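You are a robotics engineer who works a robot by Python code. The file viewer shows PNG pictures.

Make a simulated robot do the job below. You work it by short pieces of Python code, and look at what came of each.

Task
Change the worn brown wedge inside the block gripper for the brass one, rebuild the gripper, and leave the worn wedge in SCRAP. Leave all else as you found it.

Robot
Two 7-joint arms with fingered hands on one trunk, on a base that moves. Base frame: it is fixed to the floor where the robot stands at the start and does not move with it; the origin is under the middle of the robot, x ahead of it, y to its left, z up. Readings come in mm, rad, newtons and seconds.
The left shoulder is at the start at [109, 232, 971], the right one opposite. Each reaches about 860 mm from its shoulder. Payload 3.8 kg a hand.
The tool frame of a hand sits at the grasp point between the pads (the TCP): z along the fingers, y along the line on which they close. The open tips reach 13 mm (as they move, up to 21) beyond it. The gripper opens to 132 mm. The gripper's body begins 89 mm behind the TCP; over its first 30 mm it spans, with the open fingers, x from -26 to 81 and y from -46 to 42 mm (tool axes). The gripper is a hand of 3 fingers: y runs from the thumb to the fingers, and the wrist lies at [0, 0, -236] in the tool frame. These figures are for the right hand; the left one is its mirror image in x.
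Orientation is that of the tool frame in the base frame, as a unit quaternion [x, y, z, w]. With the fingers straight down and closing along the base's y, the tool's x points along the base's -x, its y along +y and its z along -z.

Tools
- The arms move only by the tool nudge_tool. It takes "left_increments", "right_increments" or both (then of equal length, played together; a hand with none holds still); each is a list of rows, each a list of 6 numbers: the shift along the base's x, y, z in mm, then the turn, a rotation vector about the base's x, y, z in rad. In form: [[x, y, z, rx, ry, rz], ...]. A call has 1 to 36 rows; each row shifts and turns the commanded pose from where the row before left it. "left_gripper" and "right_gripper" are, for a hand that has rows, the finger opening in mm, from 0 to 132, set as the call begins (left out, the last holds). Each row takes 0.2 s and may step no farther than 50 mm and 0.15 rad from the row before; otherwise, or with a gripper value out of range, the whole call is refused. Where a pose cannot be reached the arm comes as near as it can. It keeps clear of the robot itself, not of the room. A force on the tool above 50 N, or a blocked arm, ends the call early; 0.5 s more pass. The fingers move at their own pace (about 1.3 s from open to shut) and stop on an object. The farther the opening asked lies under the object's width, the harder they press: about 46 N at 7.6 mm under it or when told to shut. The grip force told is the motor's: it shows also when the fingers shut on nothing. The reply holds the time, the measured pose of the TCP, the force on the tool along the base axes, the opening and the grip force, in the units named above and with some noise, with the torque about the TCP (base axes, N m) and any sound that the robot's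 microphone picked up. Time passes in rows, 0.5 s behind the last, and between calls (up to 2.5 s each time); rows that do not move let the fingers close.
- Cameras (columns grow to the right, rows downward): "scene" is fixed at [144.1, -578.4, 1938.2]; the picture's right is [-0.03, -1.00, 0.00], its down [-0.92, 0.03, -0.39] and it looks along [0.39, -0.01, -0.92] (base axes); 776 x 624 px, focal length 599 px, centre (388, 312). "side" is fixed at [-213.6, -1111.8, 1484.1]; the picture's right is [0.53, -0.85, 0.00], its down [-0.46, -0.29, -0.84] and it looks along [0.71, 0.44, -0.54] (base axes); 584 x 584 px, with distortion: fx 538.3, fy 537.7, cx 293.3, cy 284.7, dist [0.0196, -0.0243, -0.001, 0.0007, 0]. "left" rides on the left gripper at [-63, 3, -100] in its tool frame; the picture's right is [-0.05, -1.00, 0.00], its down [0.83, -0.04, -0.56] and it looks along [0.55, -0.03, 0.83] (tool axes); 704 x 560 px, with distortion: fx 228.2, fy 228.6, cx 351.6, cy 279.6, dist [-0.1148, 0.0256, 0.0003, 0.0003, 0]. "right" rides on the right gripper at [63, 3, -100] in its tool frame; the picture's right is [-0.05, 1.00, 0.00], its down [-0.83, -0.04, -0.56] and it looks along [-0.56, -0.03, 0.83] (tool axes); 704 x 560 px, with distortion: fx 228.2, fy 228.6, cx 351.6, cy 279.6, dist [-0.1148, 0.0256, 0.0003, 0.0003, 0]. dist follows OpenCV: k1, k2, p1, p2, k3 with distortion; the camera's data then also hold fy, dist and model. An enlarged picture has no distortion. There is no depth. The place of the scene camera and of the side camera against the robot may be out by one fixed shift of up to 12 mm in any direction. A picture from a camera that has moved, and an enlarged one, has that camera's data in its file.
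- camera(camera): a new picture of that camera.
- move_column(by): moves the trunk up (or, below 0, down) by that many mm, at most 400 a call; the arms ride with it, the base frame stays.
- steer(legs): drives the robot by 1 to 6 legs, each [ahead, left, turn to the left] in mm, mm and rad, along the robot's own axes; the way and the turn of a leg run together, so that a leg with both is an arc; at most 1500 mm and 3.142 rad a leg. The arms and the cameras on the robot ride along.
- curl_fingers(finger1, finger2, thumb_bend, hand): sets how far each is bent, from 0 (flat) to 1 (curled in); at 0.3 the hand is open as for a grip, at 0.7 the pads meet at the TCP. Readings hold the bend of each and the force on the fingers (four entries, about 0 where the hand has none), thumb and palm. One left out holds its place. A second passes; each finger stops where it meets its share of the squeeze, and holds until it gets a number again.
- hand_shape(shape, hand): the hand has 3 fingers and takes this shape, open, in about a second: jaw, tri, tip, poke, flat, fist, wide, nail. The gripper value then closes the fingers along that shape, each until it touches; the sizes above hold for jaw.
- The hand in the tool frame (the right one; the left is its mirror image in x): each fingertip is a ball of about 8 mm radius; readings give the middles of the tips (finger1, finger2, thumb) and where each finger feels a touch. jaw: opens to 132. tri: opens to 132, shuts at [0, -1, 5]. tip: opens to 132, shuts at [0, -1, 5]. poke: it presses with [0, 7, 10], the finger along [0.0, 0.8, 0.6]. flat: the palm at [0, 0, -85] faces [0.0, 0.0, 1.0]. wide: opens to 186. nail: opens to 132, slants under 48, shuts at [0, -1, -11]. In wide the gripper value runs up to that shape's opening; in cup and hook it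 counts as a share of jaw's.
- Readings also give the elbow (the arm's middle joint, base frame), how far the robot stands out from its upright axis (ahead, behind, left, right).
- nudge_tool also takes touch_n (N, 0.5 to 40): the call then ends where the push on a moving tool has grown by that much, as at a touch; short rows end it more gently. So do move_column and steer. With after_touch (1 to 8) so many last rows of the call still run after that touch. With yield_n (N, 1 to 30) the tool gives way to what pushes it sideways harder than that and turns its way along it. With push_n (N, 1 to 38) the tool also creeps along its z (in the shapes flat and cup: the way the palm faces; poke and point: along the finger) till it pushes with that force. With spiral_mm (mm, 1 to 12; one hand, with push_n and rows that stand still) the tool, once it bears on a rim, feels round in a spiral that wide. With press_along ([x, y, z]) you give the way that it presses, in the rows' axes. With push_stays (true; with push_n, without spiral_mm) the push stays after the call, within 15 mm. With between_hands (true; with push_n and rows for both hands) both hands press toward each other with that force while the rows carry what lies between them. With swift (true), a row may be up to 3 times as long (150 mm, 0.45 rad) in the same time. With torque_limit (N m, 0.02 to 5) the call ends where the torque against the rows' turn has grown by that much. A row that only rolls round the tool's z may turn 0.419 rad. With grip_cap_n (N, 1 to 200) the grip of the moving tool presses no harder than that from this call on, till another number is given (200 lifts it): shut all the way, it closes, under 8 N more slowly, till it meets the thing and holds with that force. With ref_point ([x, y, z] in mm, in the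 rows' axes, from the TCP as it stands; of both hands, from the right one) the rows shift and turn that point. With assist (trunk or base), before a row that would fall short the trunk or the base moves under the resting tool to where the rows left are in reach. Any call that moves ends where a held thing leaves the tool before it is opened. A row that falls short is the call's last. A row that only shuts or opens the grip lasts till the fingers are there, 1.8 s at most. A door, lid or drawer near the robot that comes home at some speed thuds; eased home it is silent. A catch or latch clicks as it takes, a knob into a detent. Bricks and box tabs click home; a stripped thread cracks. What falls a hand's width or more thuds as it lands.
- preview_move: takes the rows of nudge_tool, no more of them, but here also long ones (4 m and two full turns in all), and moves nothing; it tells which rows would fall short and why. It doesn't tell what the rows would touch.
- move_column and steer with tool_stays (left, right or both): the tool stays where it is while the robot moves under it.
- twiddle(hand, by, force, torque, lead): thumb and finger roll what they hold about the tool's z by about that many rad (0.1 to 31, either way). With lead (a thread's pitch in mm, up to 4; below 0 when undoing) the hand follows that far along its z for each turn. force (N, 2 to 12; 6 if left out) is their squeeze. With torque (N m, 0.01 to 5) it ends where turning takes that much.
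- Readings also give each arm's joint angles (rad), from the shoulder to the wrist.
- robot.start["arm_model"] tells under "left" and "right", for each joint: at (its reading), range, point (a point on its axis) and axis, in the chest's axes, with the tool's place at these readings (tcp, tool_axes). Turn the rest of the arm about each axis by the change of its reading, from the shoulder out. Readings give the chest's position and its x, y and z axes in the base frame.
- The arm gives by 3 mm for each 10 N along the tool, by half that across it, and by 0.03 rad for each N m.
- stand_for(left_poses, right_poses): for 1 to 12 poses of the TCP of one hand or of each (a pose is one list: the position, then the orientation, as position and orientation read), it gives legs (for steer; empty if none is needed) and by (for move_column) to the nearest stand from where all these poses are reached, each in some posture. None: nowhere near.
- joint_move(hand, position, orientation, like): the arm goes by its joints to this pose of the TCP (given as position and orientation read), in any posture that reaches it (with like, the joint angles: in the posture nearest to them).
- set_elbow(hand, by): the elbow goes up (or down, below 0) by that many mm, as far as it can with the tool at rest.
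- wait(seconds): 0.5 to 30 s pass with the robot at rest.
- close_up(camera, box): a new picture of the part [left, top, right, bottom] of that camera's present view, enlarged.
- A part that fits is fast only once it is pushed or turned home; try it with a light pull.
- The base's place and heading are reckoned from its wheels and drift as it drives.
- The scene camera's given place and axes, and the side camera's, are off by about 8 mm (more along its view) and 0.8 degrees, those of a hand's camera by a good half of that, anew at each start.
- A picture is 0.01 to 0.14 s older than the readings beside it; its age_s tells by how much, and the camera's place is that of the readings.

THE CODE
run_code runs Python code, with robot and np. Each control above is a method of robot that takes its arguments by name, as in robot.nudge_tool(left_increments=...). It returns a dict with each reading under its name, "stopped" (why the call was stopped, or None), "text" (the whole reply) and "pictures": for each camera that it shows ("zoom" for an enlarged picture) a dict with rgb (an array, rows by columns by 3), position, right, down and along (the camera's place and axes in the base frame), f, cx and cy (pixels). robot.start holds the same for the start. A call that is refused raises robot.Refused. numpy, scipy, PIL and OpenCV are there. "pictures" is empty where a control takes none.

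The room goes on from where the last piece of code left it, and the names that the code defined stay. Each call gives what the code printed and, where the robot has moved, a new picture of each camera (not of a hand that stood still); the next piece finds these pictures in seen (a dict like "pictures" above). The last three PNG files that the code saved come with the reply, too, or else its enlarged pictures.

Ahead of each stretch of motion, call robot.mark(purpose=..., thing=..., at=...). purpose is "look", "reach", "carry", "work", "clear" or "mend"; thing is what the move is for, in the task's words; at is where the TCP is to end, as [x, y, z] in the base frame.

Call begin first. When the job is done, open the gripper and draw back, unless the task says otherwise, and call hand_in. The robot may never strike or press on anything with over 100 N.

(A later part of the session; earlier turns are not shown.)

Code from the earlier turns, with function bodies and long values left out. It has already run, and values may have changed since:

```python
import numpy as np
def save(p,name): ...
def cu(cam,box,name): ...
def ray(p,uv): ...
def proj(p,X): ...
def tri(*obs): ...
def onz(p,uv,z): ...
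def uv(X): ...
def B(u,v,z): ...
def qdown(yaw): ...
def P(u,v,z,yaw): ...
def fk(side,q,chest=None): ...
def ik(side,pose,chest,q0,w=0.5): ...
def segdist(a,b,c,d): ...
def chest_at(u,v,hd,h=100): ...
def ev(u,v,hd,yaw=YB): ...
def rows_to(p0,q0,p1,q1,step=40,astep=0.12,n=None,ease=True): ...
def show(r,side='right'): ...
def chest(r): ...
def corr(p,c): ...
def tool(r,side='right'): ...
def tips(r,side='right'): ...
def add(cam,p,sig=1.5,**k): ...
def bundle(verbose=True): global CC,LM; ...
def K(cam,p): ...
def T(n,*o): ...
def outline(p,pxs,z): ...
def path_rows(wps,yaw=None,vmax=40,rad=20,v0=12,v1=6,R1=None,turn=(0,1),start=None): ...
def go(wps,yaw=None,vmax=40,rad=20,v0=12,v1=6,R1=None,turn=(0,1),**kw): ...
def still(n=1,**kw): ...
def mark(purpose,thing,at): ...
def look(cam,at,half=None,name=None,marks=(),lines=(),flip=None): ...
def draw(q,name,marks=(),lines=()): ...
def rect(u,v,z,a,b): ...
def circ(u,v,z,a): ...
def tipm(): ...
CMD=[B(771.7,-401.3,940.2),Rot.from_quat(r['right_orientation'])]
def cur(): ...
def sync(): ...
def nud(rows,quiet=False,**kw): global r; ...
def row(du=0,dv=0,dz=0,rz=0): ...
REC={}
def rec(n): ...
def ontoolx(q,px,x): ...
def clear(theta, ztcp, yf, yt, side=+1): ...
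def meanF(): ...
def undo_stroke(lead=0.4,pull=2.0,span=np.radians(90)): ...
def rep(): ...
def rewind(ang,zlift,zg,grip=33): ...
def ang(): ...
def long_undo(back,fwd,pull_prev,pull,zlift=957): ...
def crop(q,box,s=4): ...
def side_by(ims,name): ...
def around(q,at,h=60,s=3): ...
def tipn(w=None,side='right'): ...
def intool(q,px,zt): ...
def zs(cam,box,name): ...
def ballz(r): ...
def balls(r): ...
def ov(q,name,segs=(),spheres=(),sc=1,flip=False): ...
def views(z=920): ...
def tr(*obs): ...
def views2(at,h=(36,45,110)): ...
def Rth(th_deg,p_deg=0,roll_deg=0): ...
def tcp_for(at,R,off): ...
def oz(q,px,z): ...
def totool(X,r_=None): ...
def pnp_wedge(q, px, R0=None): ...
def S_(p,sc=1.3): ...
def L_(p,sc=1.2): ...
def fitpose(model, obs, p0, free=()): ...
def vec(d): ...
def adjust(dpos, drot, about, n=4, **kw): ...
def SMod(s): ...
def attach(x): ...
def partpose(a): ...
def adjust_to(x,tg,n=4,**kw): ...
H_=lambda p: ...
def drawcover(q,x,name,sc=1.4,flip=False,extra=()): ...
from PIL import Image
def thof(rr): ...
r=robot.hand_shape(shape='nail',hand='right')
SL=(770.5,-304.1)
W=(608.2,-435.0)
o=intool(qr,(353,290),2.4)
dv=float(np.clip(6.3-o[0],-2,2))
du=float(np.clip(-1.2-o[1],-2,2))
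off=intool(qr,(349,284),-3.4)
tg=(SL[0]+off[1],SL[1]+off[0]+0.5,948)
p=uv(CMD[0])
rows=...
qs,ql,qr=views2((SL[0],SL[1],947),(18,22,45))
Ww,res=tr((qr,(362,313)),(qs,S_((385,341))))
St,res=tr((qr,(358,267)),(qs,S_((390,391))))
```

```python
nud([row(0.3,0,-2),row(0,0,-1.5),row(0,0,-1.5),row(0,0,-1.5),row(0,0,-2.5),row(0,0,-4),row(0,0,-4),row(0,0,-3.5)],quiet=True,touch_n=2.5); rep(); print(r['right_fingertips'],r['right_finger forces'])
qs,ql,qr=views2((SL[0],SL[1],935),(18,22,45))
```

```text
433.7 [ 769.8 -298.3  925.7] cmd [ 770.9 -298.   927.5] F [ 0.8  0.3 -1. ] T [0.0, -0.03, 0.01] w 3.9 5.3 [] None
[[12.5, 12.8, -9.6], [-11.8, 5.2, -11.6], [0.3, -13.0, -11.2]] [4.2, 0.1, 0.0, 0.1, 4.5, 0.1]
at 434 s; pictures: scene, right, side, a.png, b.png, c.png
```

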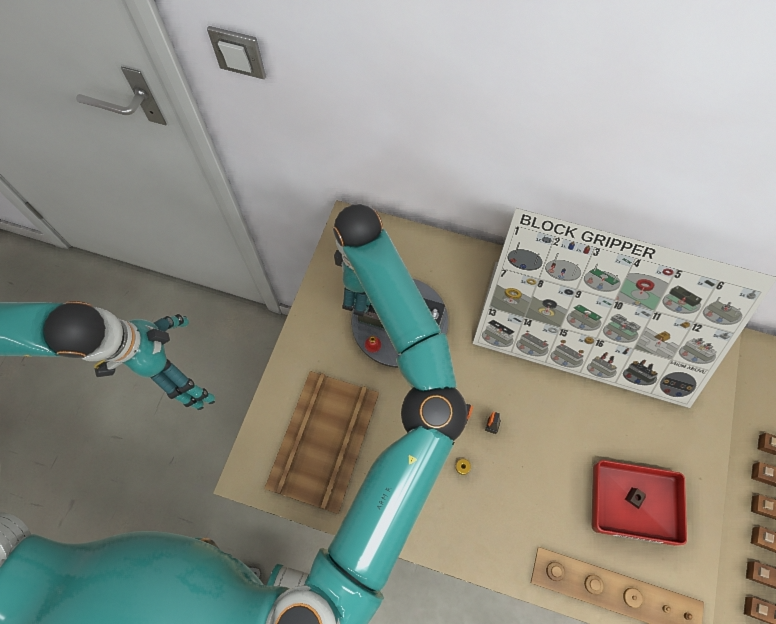

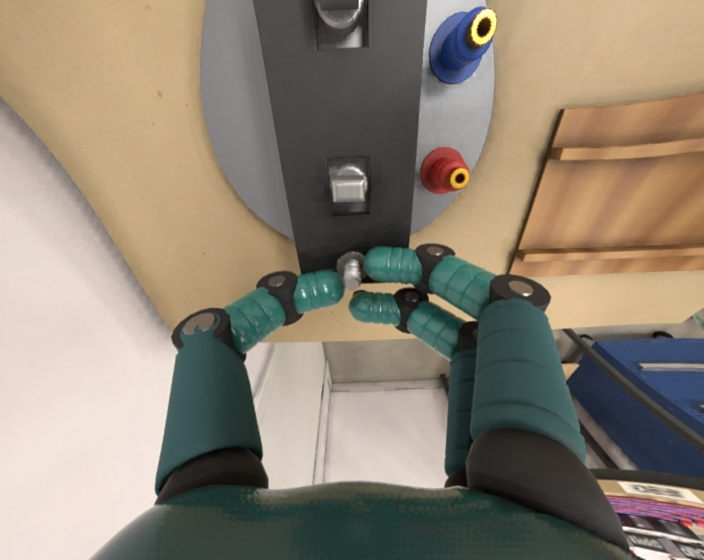

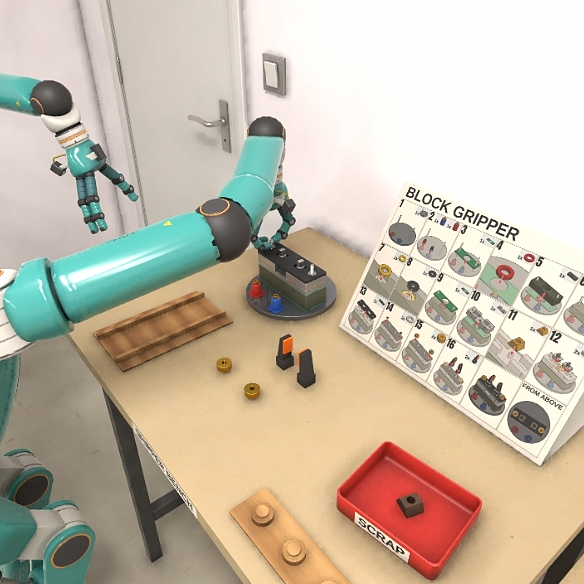

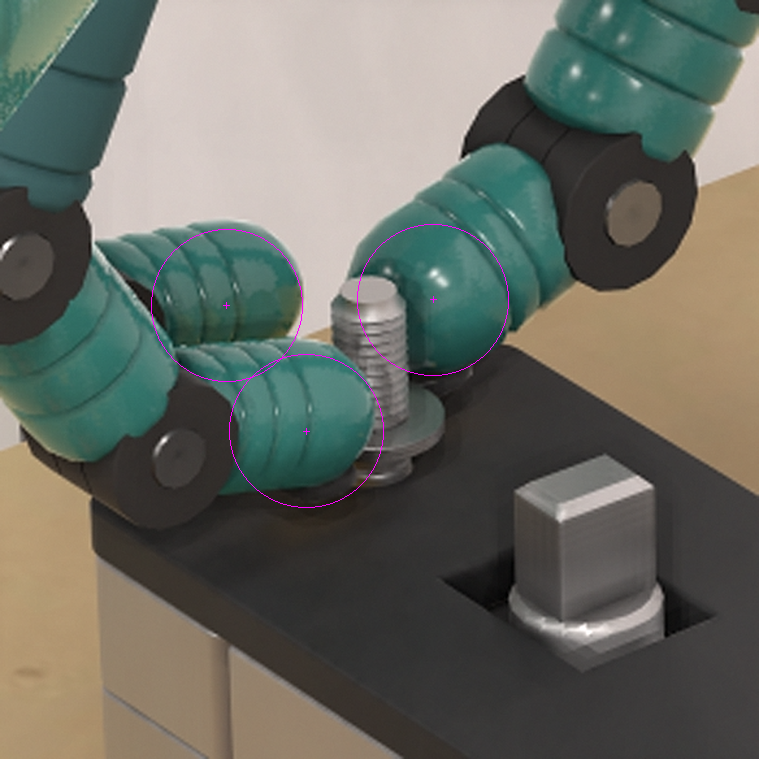

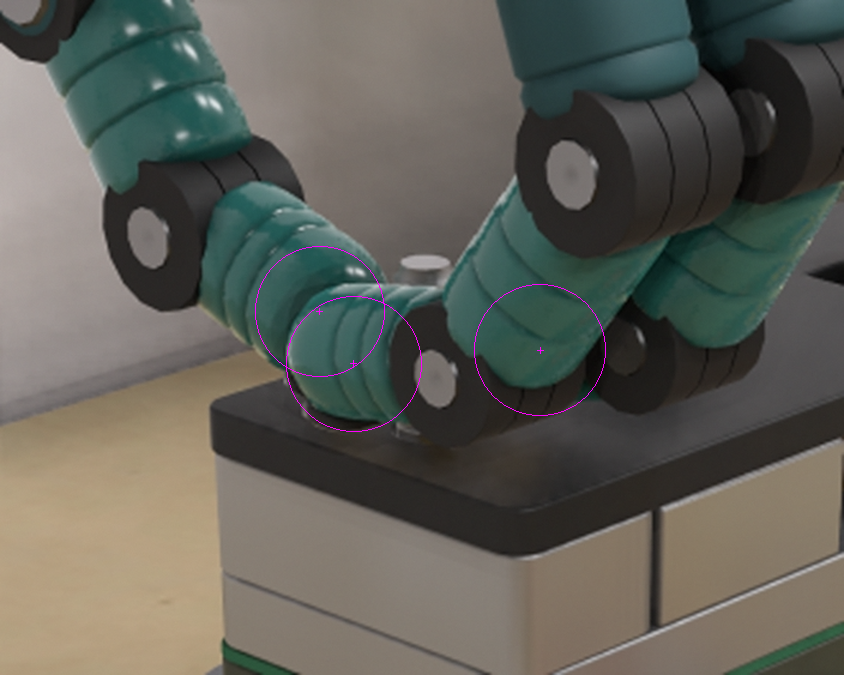

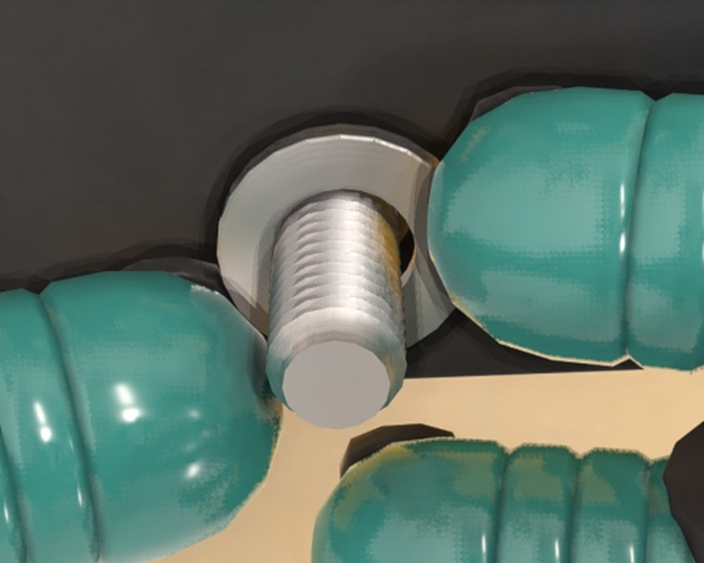

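```python
mark('clear','washer',(770.9,-298,965))
nud([row(0,0,-1.5),row(),row(0,0,4),row(0,0,12),row(0,0,15),row(0,0,10)],quiet=True,grip=21); rep()
qs=look('side',(770,-370,930),40,'a.png')
qs2=look('side',(530,-519,850),30,'b.png')
ql=look('left',(530,-519,850),40,'c.png')
```

```text
435.3 [ 769.4 -299.1  966.3] cmd [ 770.9 -298.   967. ] F [ 0.2 -0.3 -0.5] T [0.02, 0.01, -0.01] w 20.3 0.0 [] None
at 435 s; pictures: scene, right, side, a.png, b.png, c.png
```

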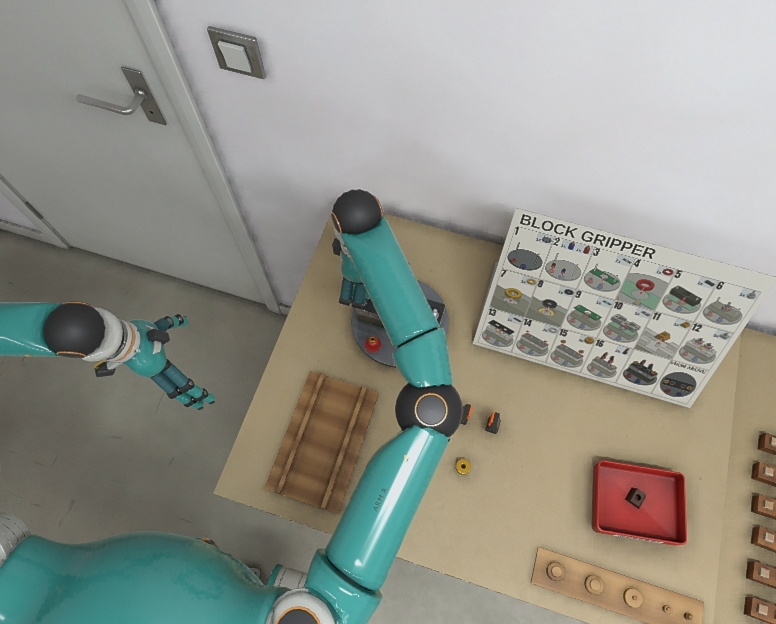

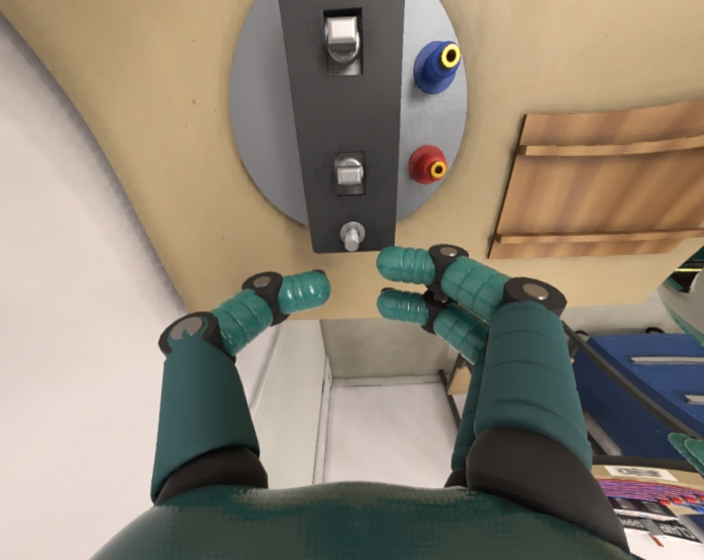

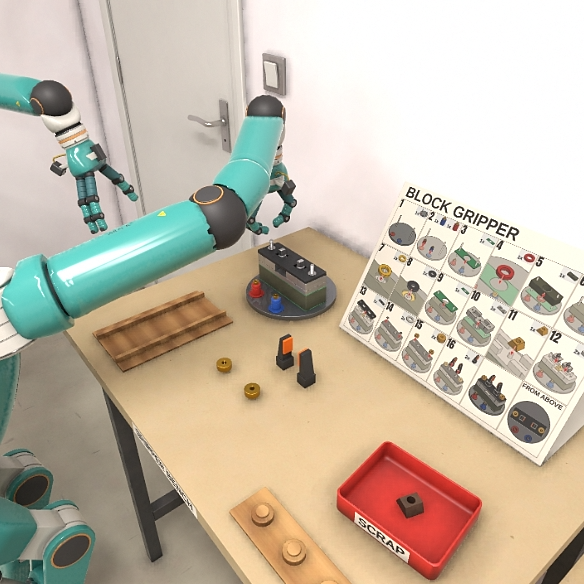

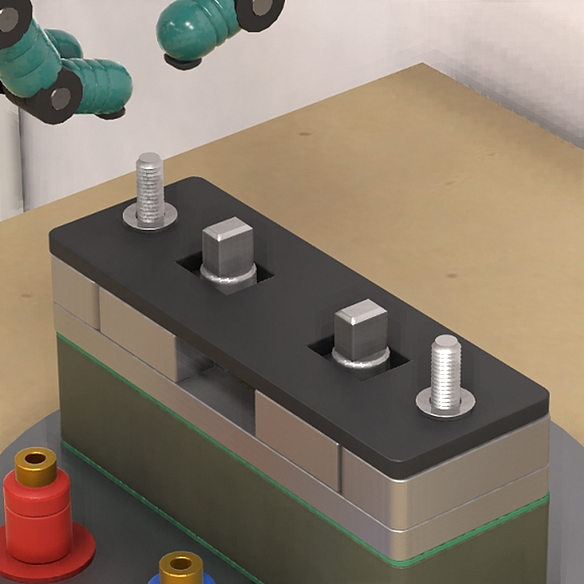

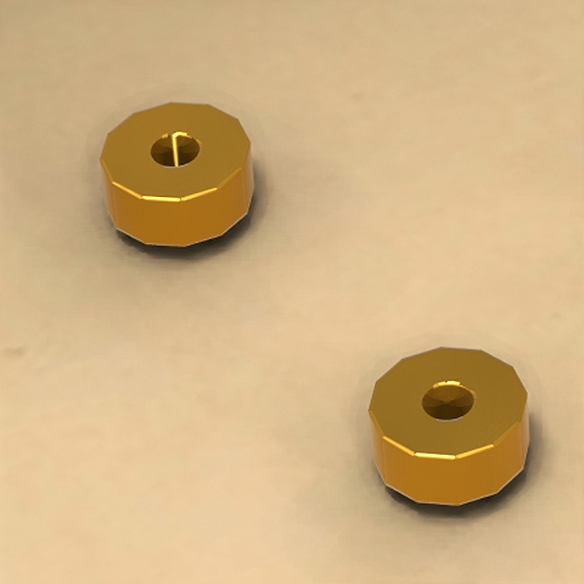

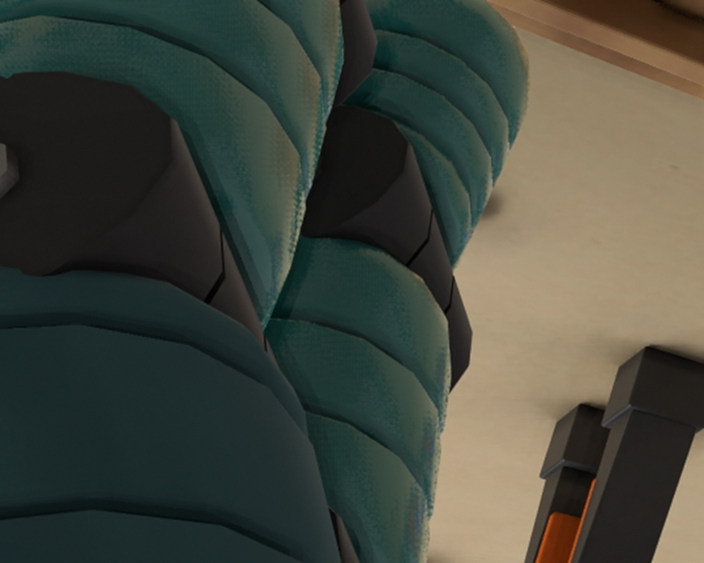

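```python
qc=look('scene',(530,-519,850),45,'a.png')
for z in (854,856,858): print(z,'L',oz(qs2,(175.5,149),z),'R',oz(qs2,(448,401),z))
for k in ('nR_free','nL_free'):
    print(k,REC[k]['z'].keys(),REC[k]['r']['right_joint angles'])
Image.fromarray(REC['nL_free']['z']['side']['rgb']).save('b.png')
Image.fromarray(REC['nL_free']['z']['right']['rgb']).save('c.png')
print(REC['nR_put']['r']['right_joint angles'],REC['nL_put']['r']['right_joint angles'])
```

```text
854 L [ 532.4 -477.8  854. ] R [ 533.4 -561.4  854. ]
856 L [ 531.3 -479.8  856. ] R [ 532.3 -563.1  856. ]
858 L [ 530.2 -481.8  858. ] R [ 531.2 -564.9  858. ]
nR_free dict_keys(['right', 'side', 'left', 'scene']) [1.99, 1.159, -1.127, 1.136, -1.522, 1.813, -2.754]
nL_free dict_keys(['right', 'side', 'left', 'scene']) [2.093, 0.899, -1.171, 1.068, -1.524, 1.803, -2.279]
[1.637, 2.061, -1.244, 2.19, -1.326, 1.321, -0.651] [1.799, 1.859, -1.295, 2.299, -1.388, 1.389, -0.492]
at 435 s; pictures: a.png, b.png, c.png
```

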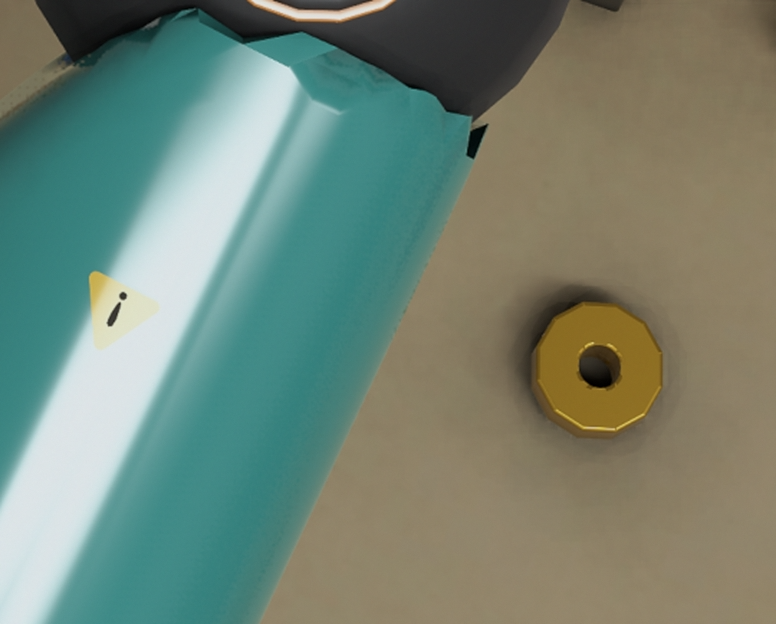

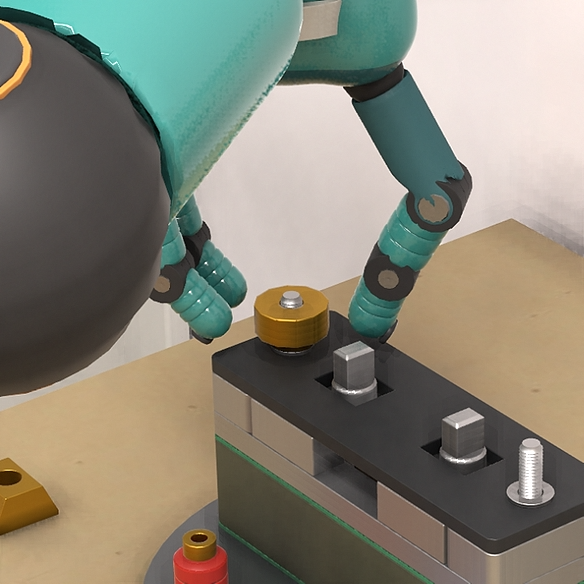

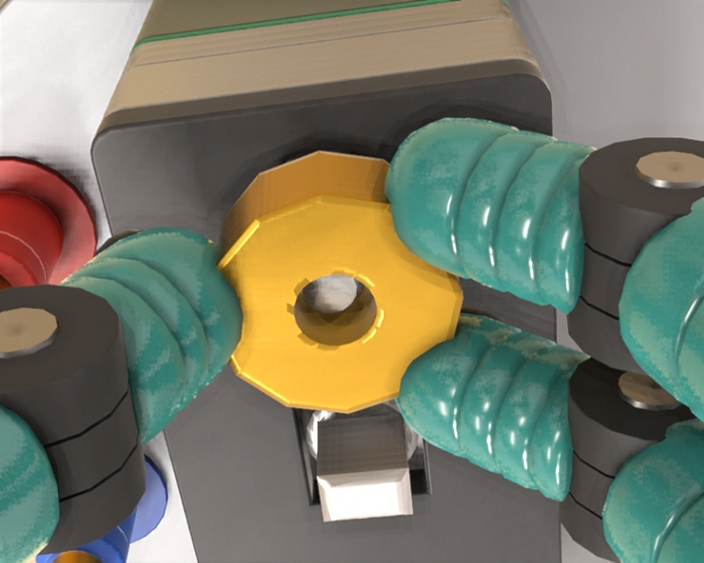

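```python
print(tr((qs2,(448,401)),(qc,(600,367))), oz(qc,(600,367),856.5))
NL=(531.0,-479.8); NR=(532.0,-563.2)
R1=Rth(90,0); tg=tcp_for((NL[0],NL[1],857.5),R1,np.array([0,-2.0,0])); print(tg)
mark('reach','nut',tuple(tg))
r=robot.hand_shape(shape='tip',hand='right'); print(ballz(r),r['stopped'])
rows=path_rows([(700,-345,966),(tg[0]+10,tg[1]+8,935),(tg[0],tg[1],900),(tg[0],tg[1],868)],R1=R1,vmax=40,rad=40,turn=(0,0.85),v1=6)
print(len(rows), robot.preview_move(right_increments=rows)['text'][:60])
nud(rows,quiet=True,grip=40,grip_cap_n=20); rep(); print(ballz(r), r['right_fingertips'])
qs=look('side',(NL[0],NL[1],856),22,'a.png'); qr=look('right',(NL[0],NL[1],856),70,'c.png')
```

```text
(array([ 531.9, -563.6,  856.6]), [[-0.4, 0.2], [0.2, -0.3]]) [ 531.8 -563.6  856.5]
[ 531.  -481.8  857.5]
[[ 697.7 -311.   959.3]
 [ 697.1 -286.3  959.5]
 [ 843.8 -299.3  960.5]] None
15 every row is in reach
right fingertips at the last pose, as 
439.6 [ 529.5 -481.1  867. ] cmd [ 531.  -481.8  868. ] F [-0.1  0.8  0.9] T [-0.03, 0.01, -0.05] w 40.3 0.1 [] None
[[ 541.6 -509.   861.9]
 [ 517.4 -508.9  862.5]
 [ 530.  -453.6  862.5]] [[12.2, 27.8, 5.1], [-12.0, 27.8, 4.6], [0.5, -27.5, 4.4]]
at 440 s; pictures: scene, right, side, a.png, c.png
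```

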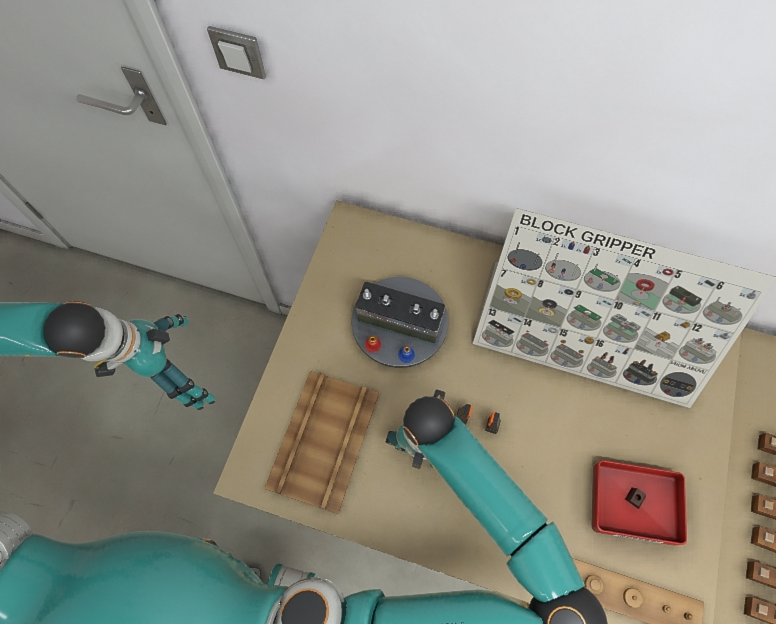

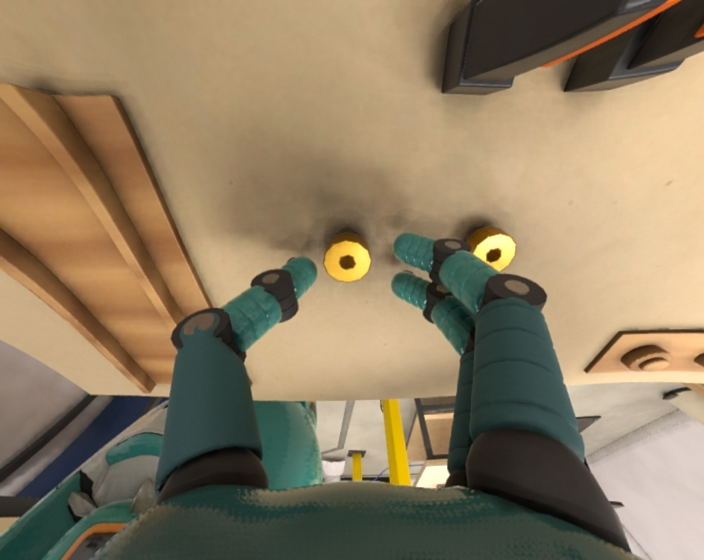

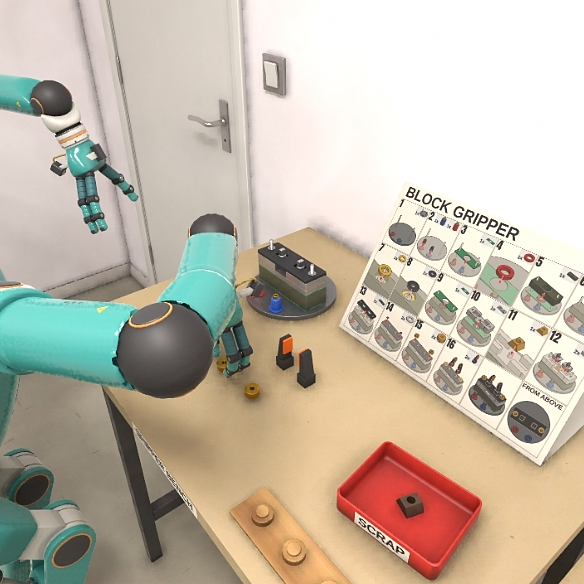

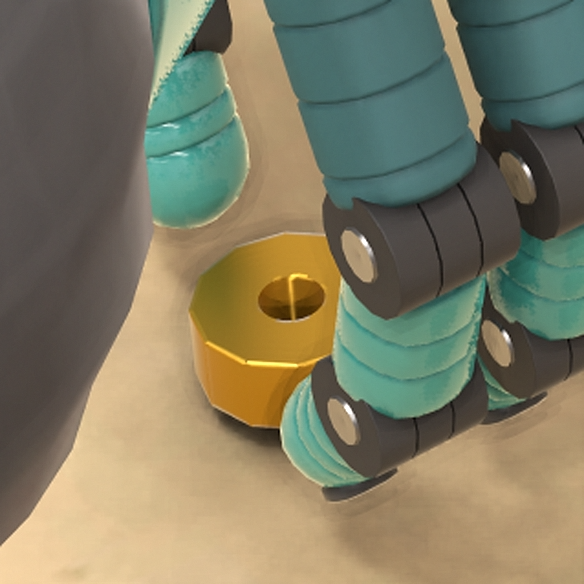

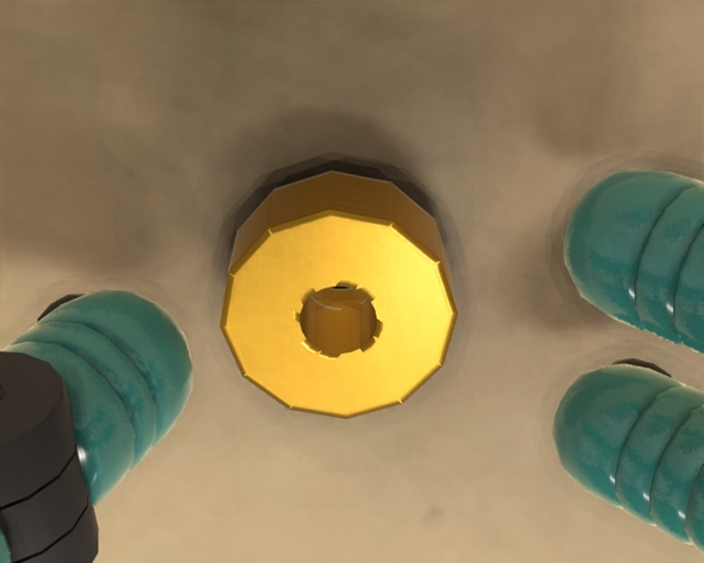

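```python
X=onz(qr,(339,318),856.6); o=totool(X); print(uv(X),o)
# theta=90: tool x=+u, tool y=-v ; want nut at (0,-1)
du=o[0]-0; dv=-(o[1]+1.0); print(du,dv)
nud([row(du*.6,dv*.6,-5),row(du*.4,dv*.4,-4.5),row()],quiet=True); rep()
mark('work','nut',tuple(uv(CMD[0])))
nud([row()]*4,quiet=True,grip=0,grip_cap_n=20); rep(); print(r['right_fingertips'],r['right_finger forces'])
qs=look('side',(NL[0],NL[1],856),22,'a.png'); qr=look('right',(NL[0],NL[1],856),70,'c.png')
```

```text
[ 527.2 -478.   856.6] [-2.3 -3.2 10.4]
-2.3 2.2
440.5 [ 528.4 -479.4  857.7] cmd [ 528.7 -479.6  858.5] F [ 0.2 -0.2 -0.7] T [-0.03, 0.01, 0.0] w 40.3 0.1 [] None
442.6 [ 528.4 -479.4  857.6] cmd [ 528.7 -479.6  858.5] F [ 0.1  0.1 -0. ] T [0.03, 0.03, 0.01] w 19.9 14.3 [] None
[[12.0, 16.4, 4.6], [-12.9, 10.8, 3.7], [0.1, -19.1, 3.0]] [6.1, 5.0, 0.0, 0.0, 10.6, 0.0]
at 443 s; pictures: scene, right, side, a.png, c.png
```

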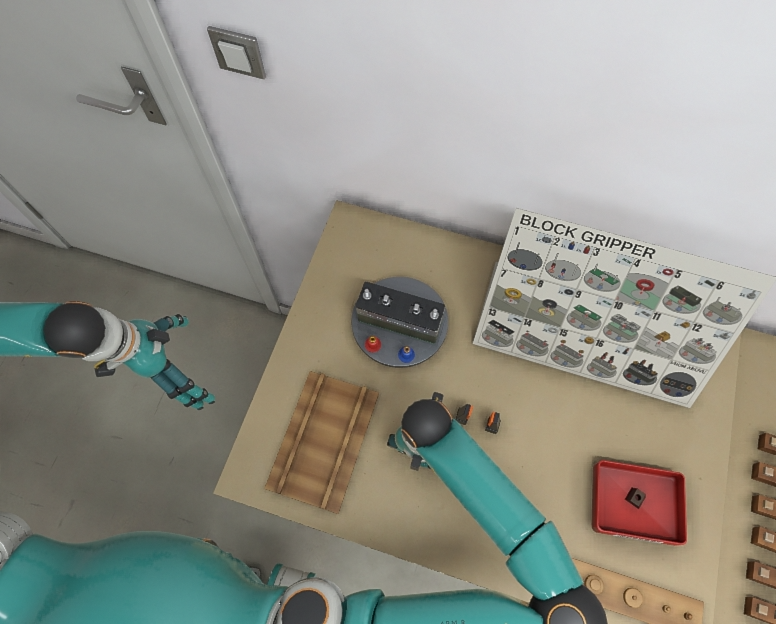

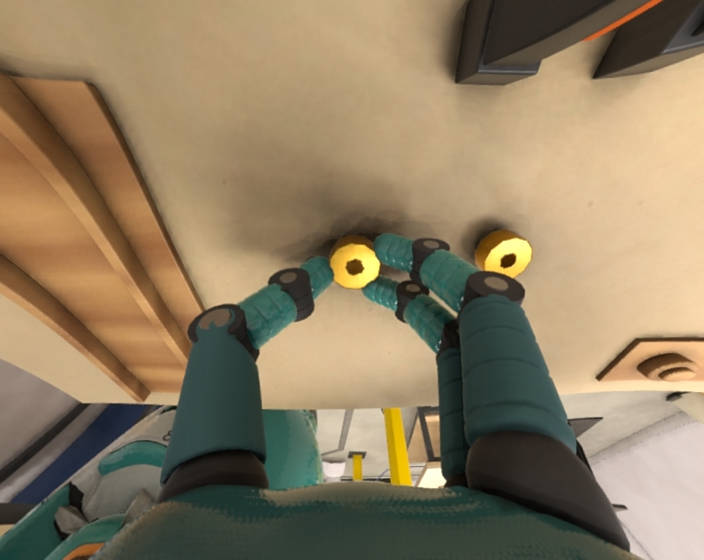

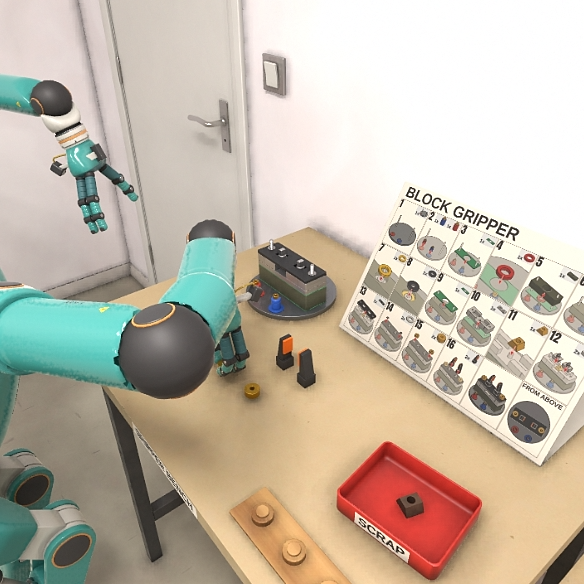

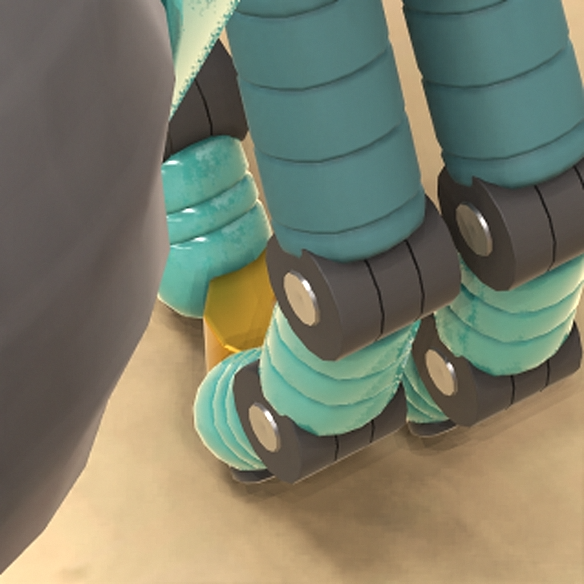

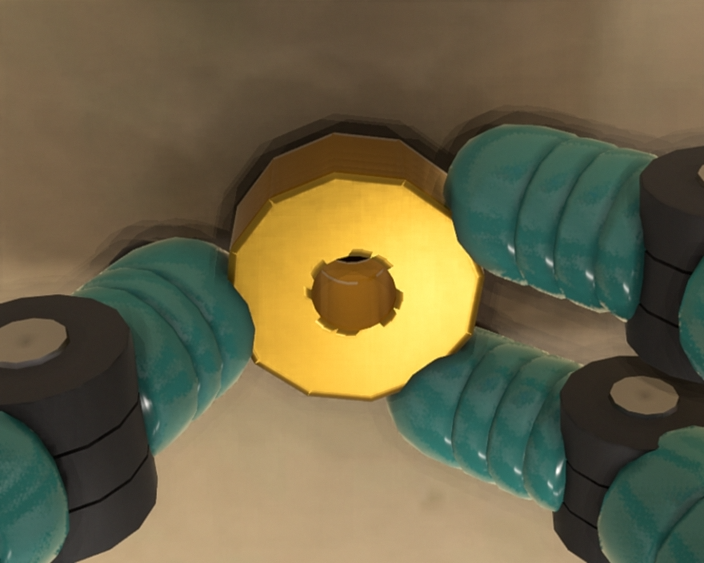

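```python
T=np.array(r['right_fingertips'])[:,:2]
def circ(T):
    A=2*(T[1:]-T[0]); b=(T[1:]**2).sum(1)-(T[0]**2).sum(); c=np.linalg.solve(A,b); return c,np.linalg.norm(T[0]-c)
print(circ(T),[np.round(intool(qr,(356,291),z),1) for z in (0,1,2,3)])
off=np.array([2.5,0.2,0]); R1=Rth(203,0)
tg=tcp_for((SL[0],SL[1],968),R1,off); print(tg)
mark('carry','nut',(tg[0],tg[1],949))
p=uv(CMD[0])
rows=[row(0,0,5),row(0,0,10)]+path_rows([(p[0],p[1],915),(660,-385,980),(tg[0],tg[1],980),tuple(tg)],R1=R1,vmax=36,rad=35,v0=12,v1=4,turn=(0.02,0.93),start=(CMD[0]+[0,0,15],CMD[1]))+[row()]
print(len(rows), robot.preview_move(right_increments=rows)['text'][:200])
```

```text
(array([ 2.7, -0.2]), np.float64(19.05978796575336)) [array([2.6, 0.8, 0. ]), array([2. , 0.8, 1. ]), array([1.5, 0.8, 2. ]), array([0.9, 0.8, 3. ])]
[ 771.3 -306.5  968. ]
21 every row is in reach
right fingertips at the last pose, as now bent (base frame): [[643.0, -530.0, 962.0], [638.0, -554.0, 963.0], [608.0, -544.0, 964.0]]
at 443 s; pictures: scene, side
```

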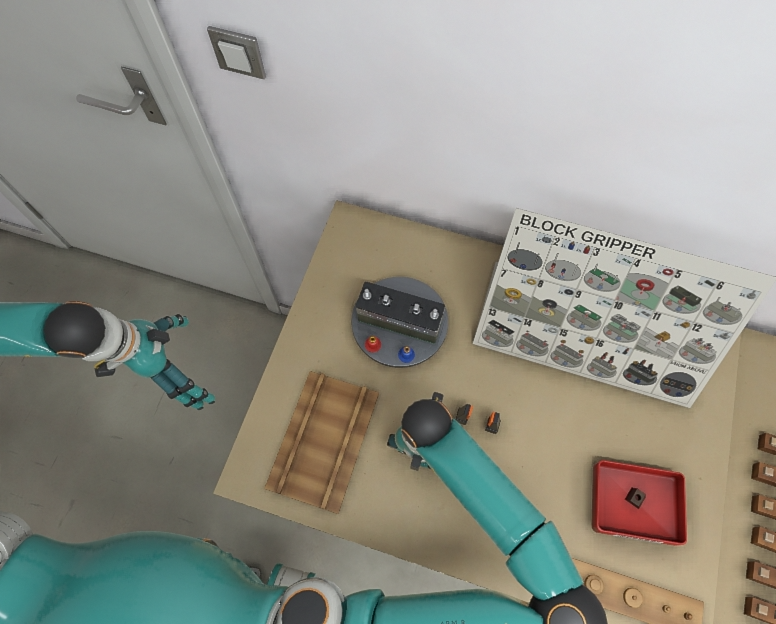

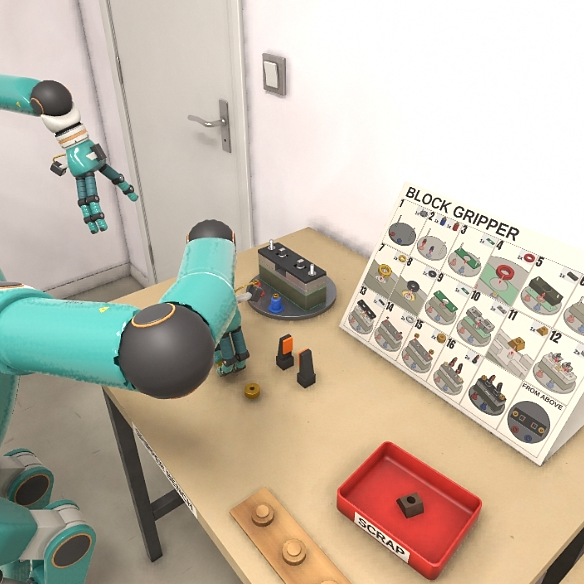

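```python
nud(rows,quiet=True); rep(); print(r['right_fingertips'],r['right_finger forces'],r['right_joint angles'],circ(np.array(r['right_fingertips'])[:,:2]))
qs,ql,qr=views2((SL[0],SL[1],953),(18,22,60))
```

```text
447.0 [ 769.9 -307.4  968.1] cmd [ 771.3 -306.5  968. ] F [ 0.2  0.5 -0.1] T [-0.02, 0.0, -0.01] w 18.6 13.7 [] None
[[12.0, 16.4, 4.6], [-12.4, 11.0, 5.1], [0.1, -19.1, 3.0]] [6.8, 5.2, 0.0, 0.1, 10.6, 0.0] [2.168, 0.915, -1.243, 1.049, -1.468, 1.803, -2.787] (array([ 2.9, -0.3]), np.float64(19.01380518042936))
at 447 s; pictures: scene, right, side, a.png, b.png, c.png
```

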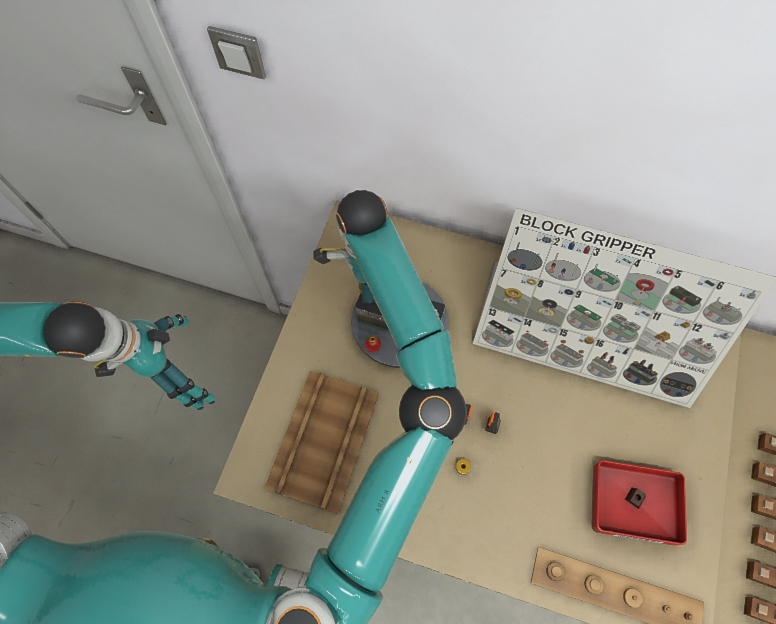

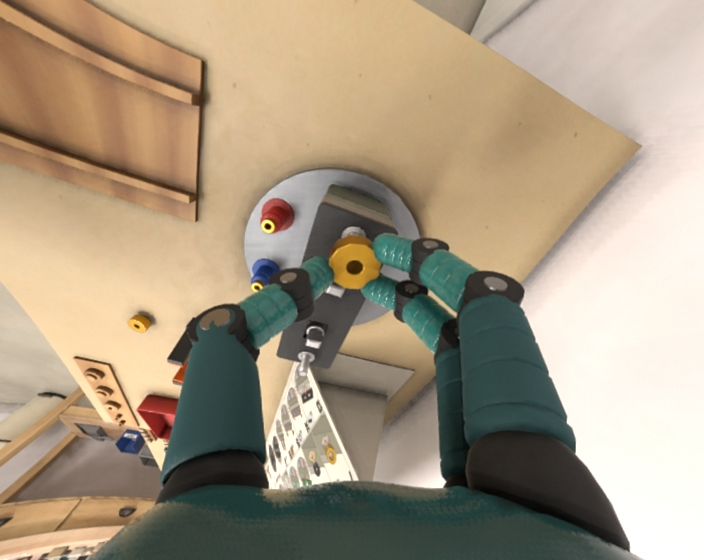

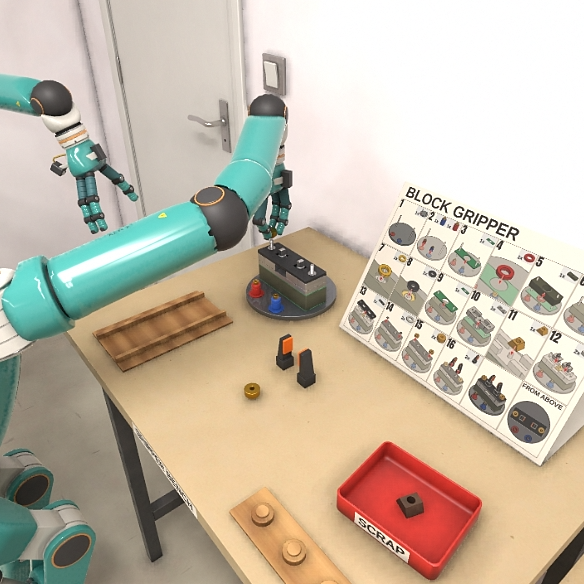

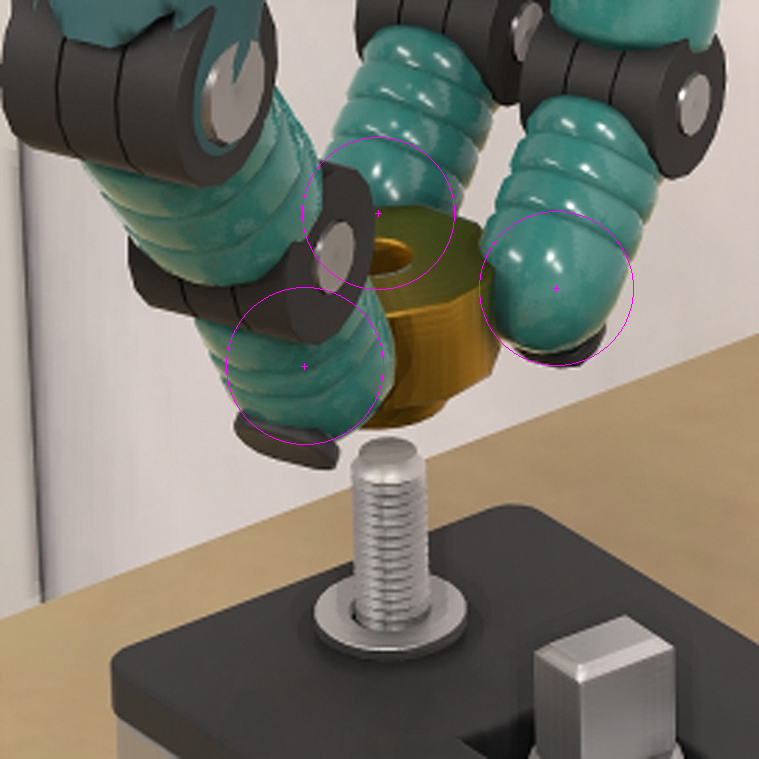

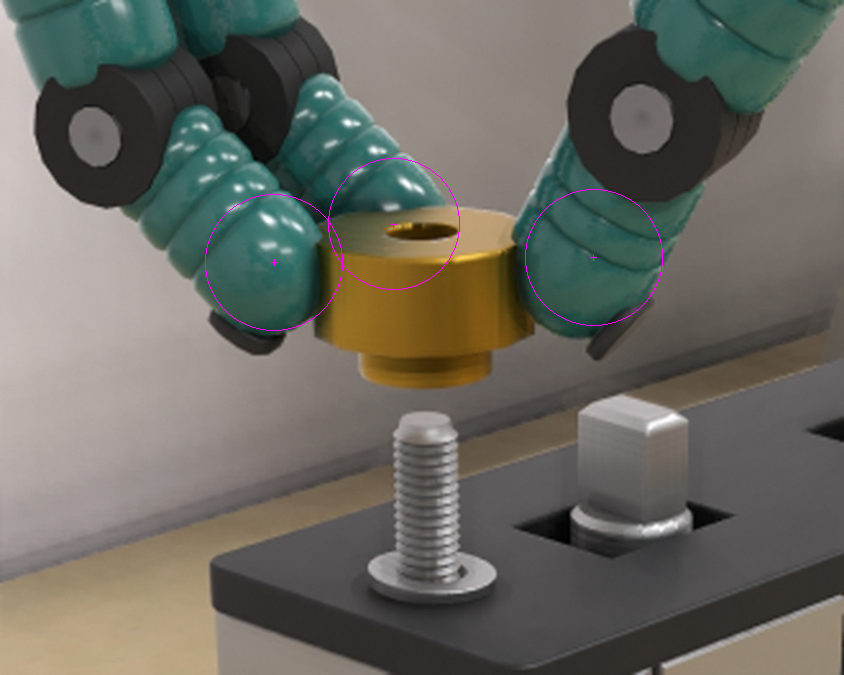

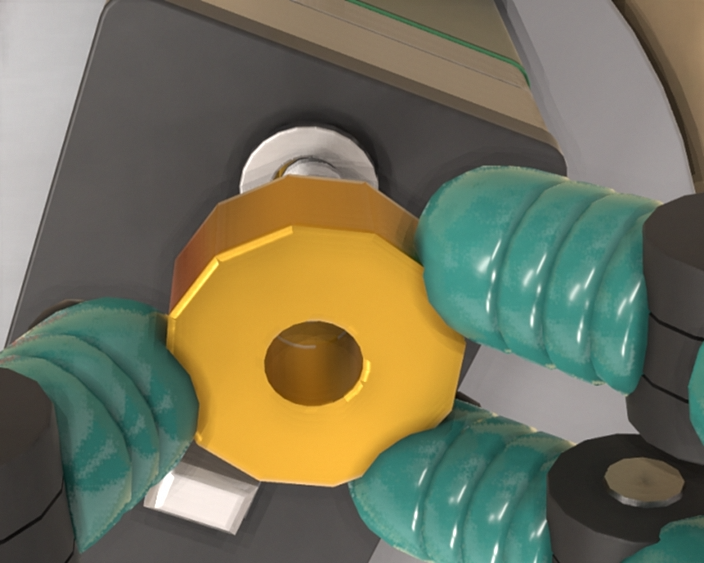

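```python
print('nut top',tr((qs,S_((371,257))),(ql,L_((422,231)))),tr((qs,S_((371,257))),(ql,L_((422,231))),(qr,(314,363))))
print('stud top',tr((qs,S_((389,450))),(ql,L_((426,418)))))
print('stud axis px side',[np.round(np.array(proj(qs,B(*SL,z)))*1.3,1) for z in (944.6,950,967)])
pl=lambda X: np.round((np.array([703,562])-np.array(proj(ql,B(*X))))*1.2,1)
print('stud axis px left',[pl((*SL,z)) for z in (925,944.6,950,967)])
print('stud axis px hand',[np.round(np.array(proj(qr,B(*SL,z))),1) for z in (925,944.6,967)], oz(qr,(310,175),924.8))
```

```text
nut top (array([ 769.3, -303.3,  967. ]), [[-0.6, 2.1], [1.0, 2.0]]) (array([ 768.2, -304.4,  967.6]), [[-2.6, 3.8], [-9.7, 5.6], [18.1, -7.1]])
stud top (array([ 770.1, -304.5,  944.8]), [[-0.4, 1.4], [0.7, 1.3]])
stud axis px side [array([389.1, 450.7]), array([387.8, 405. ]), array([383.8, 259.5])]
stud axis px left [array([422. , 576.7]), array([420.2, 418. ]), array([419.7, 372.8]), array([418.1, 226.1])]
stud axis px hand [array([344.4, 173.7]), array([349.6, 247.6]), array([357.3, 358. ])] [ 766.9 -305.7  924.8]
at 447 s; pictures: none, as the robot has not moved
```

```python
nud([row(1.1,-0.9,-1.5),row(0,0,-2),row(0,0,-2),row(0,0,-2),row(0,0,-2.5),row(0,0,-3),row(0,0,-3),row(0,0,-2),row(0,0,-2),row(0,0,-2)],quiet=True,touch_n=3); rep(); print(r['right_fingertips'],r['right_finger forces'])
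qs,ql,qr=views2((SL[0],SL[1],940),(18,22,60))
```

```text
449.8 [ 771.9 -307.8  948. ] cmd [ 771.9 -307.8  948. ] F [ 0.8 -0.1  1. ] T [0.01, -0.04, -0.02] w 18.4 17.0 [] stopped in row 10 (right hand): the force on the tool changed by as much as was asked; the commanded pose now lies on the row's line, as far along as the tool got
[[12.0, 16.4, 4.6], [-12.0, 11.1, 4.7], [0.1, -17.8, 3.7]] [9.2, 7.8, 0.0, 0.1, 14.1, 0.0]
at 450 s; pictures: scene, right, side, a.png, b.png, c.png
```

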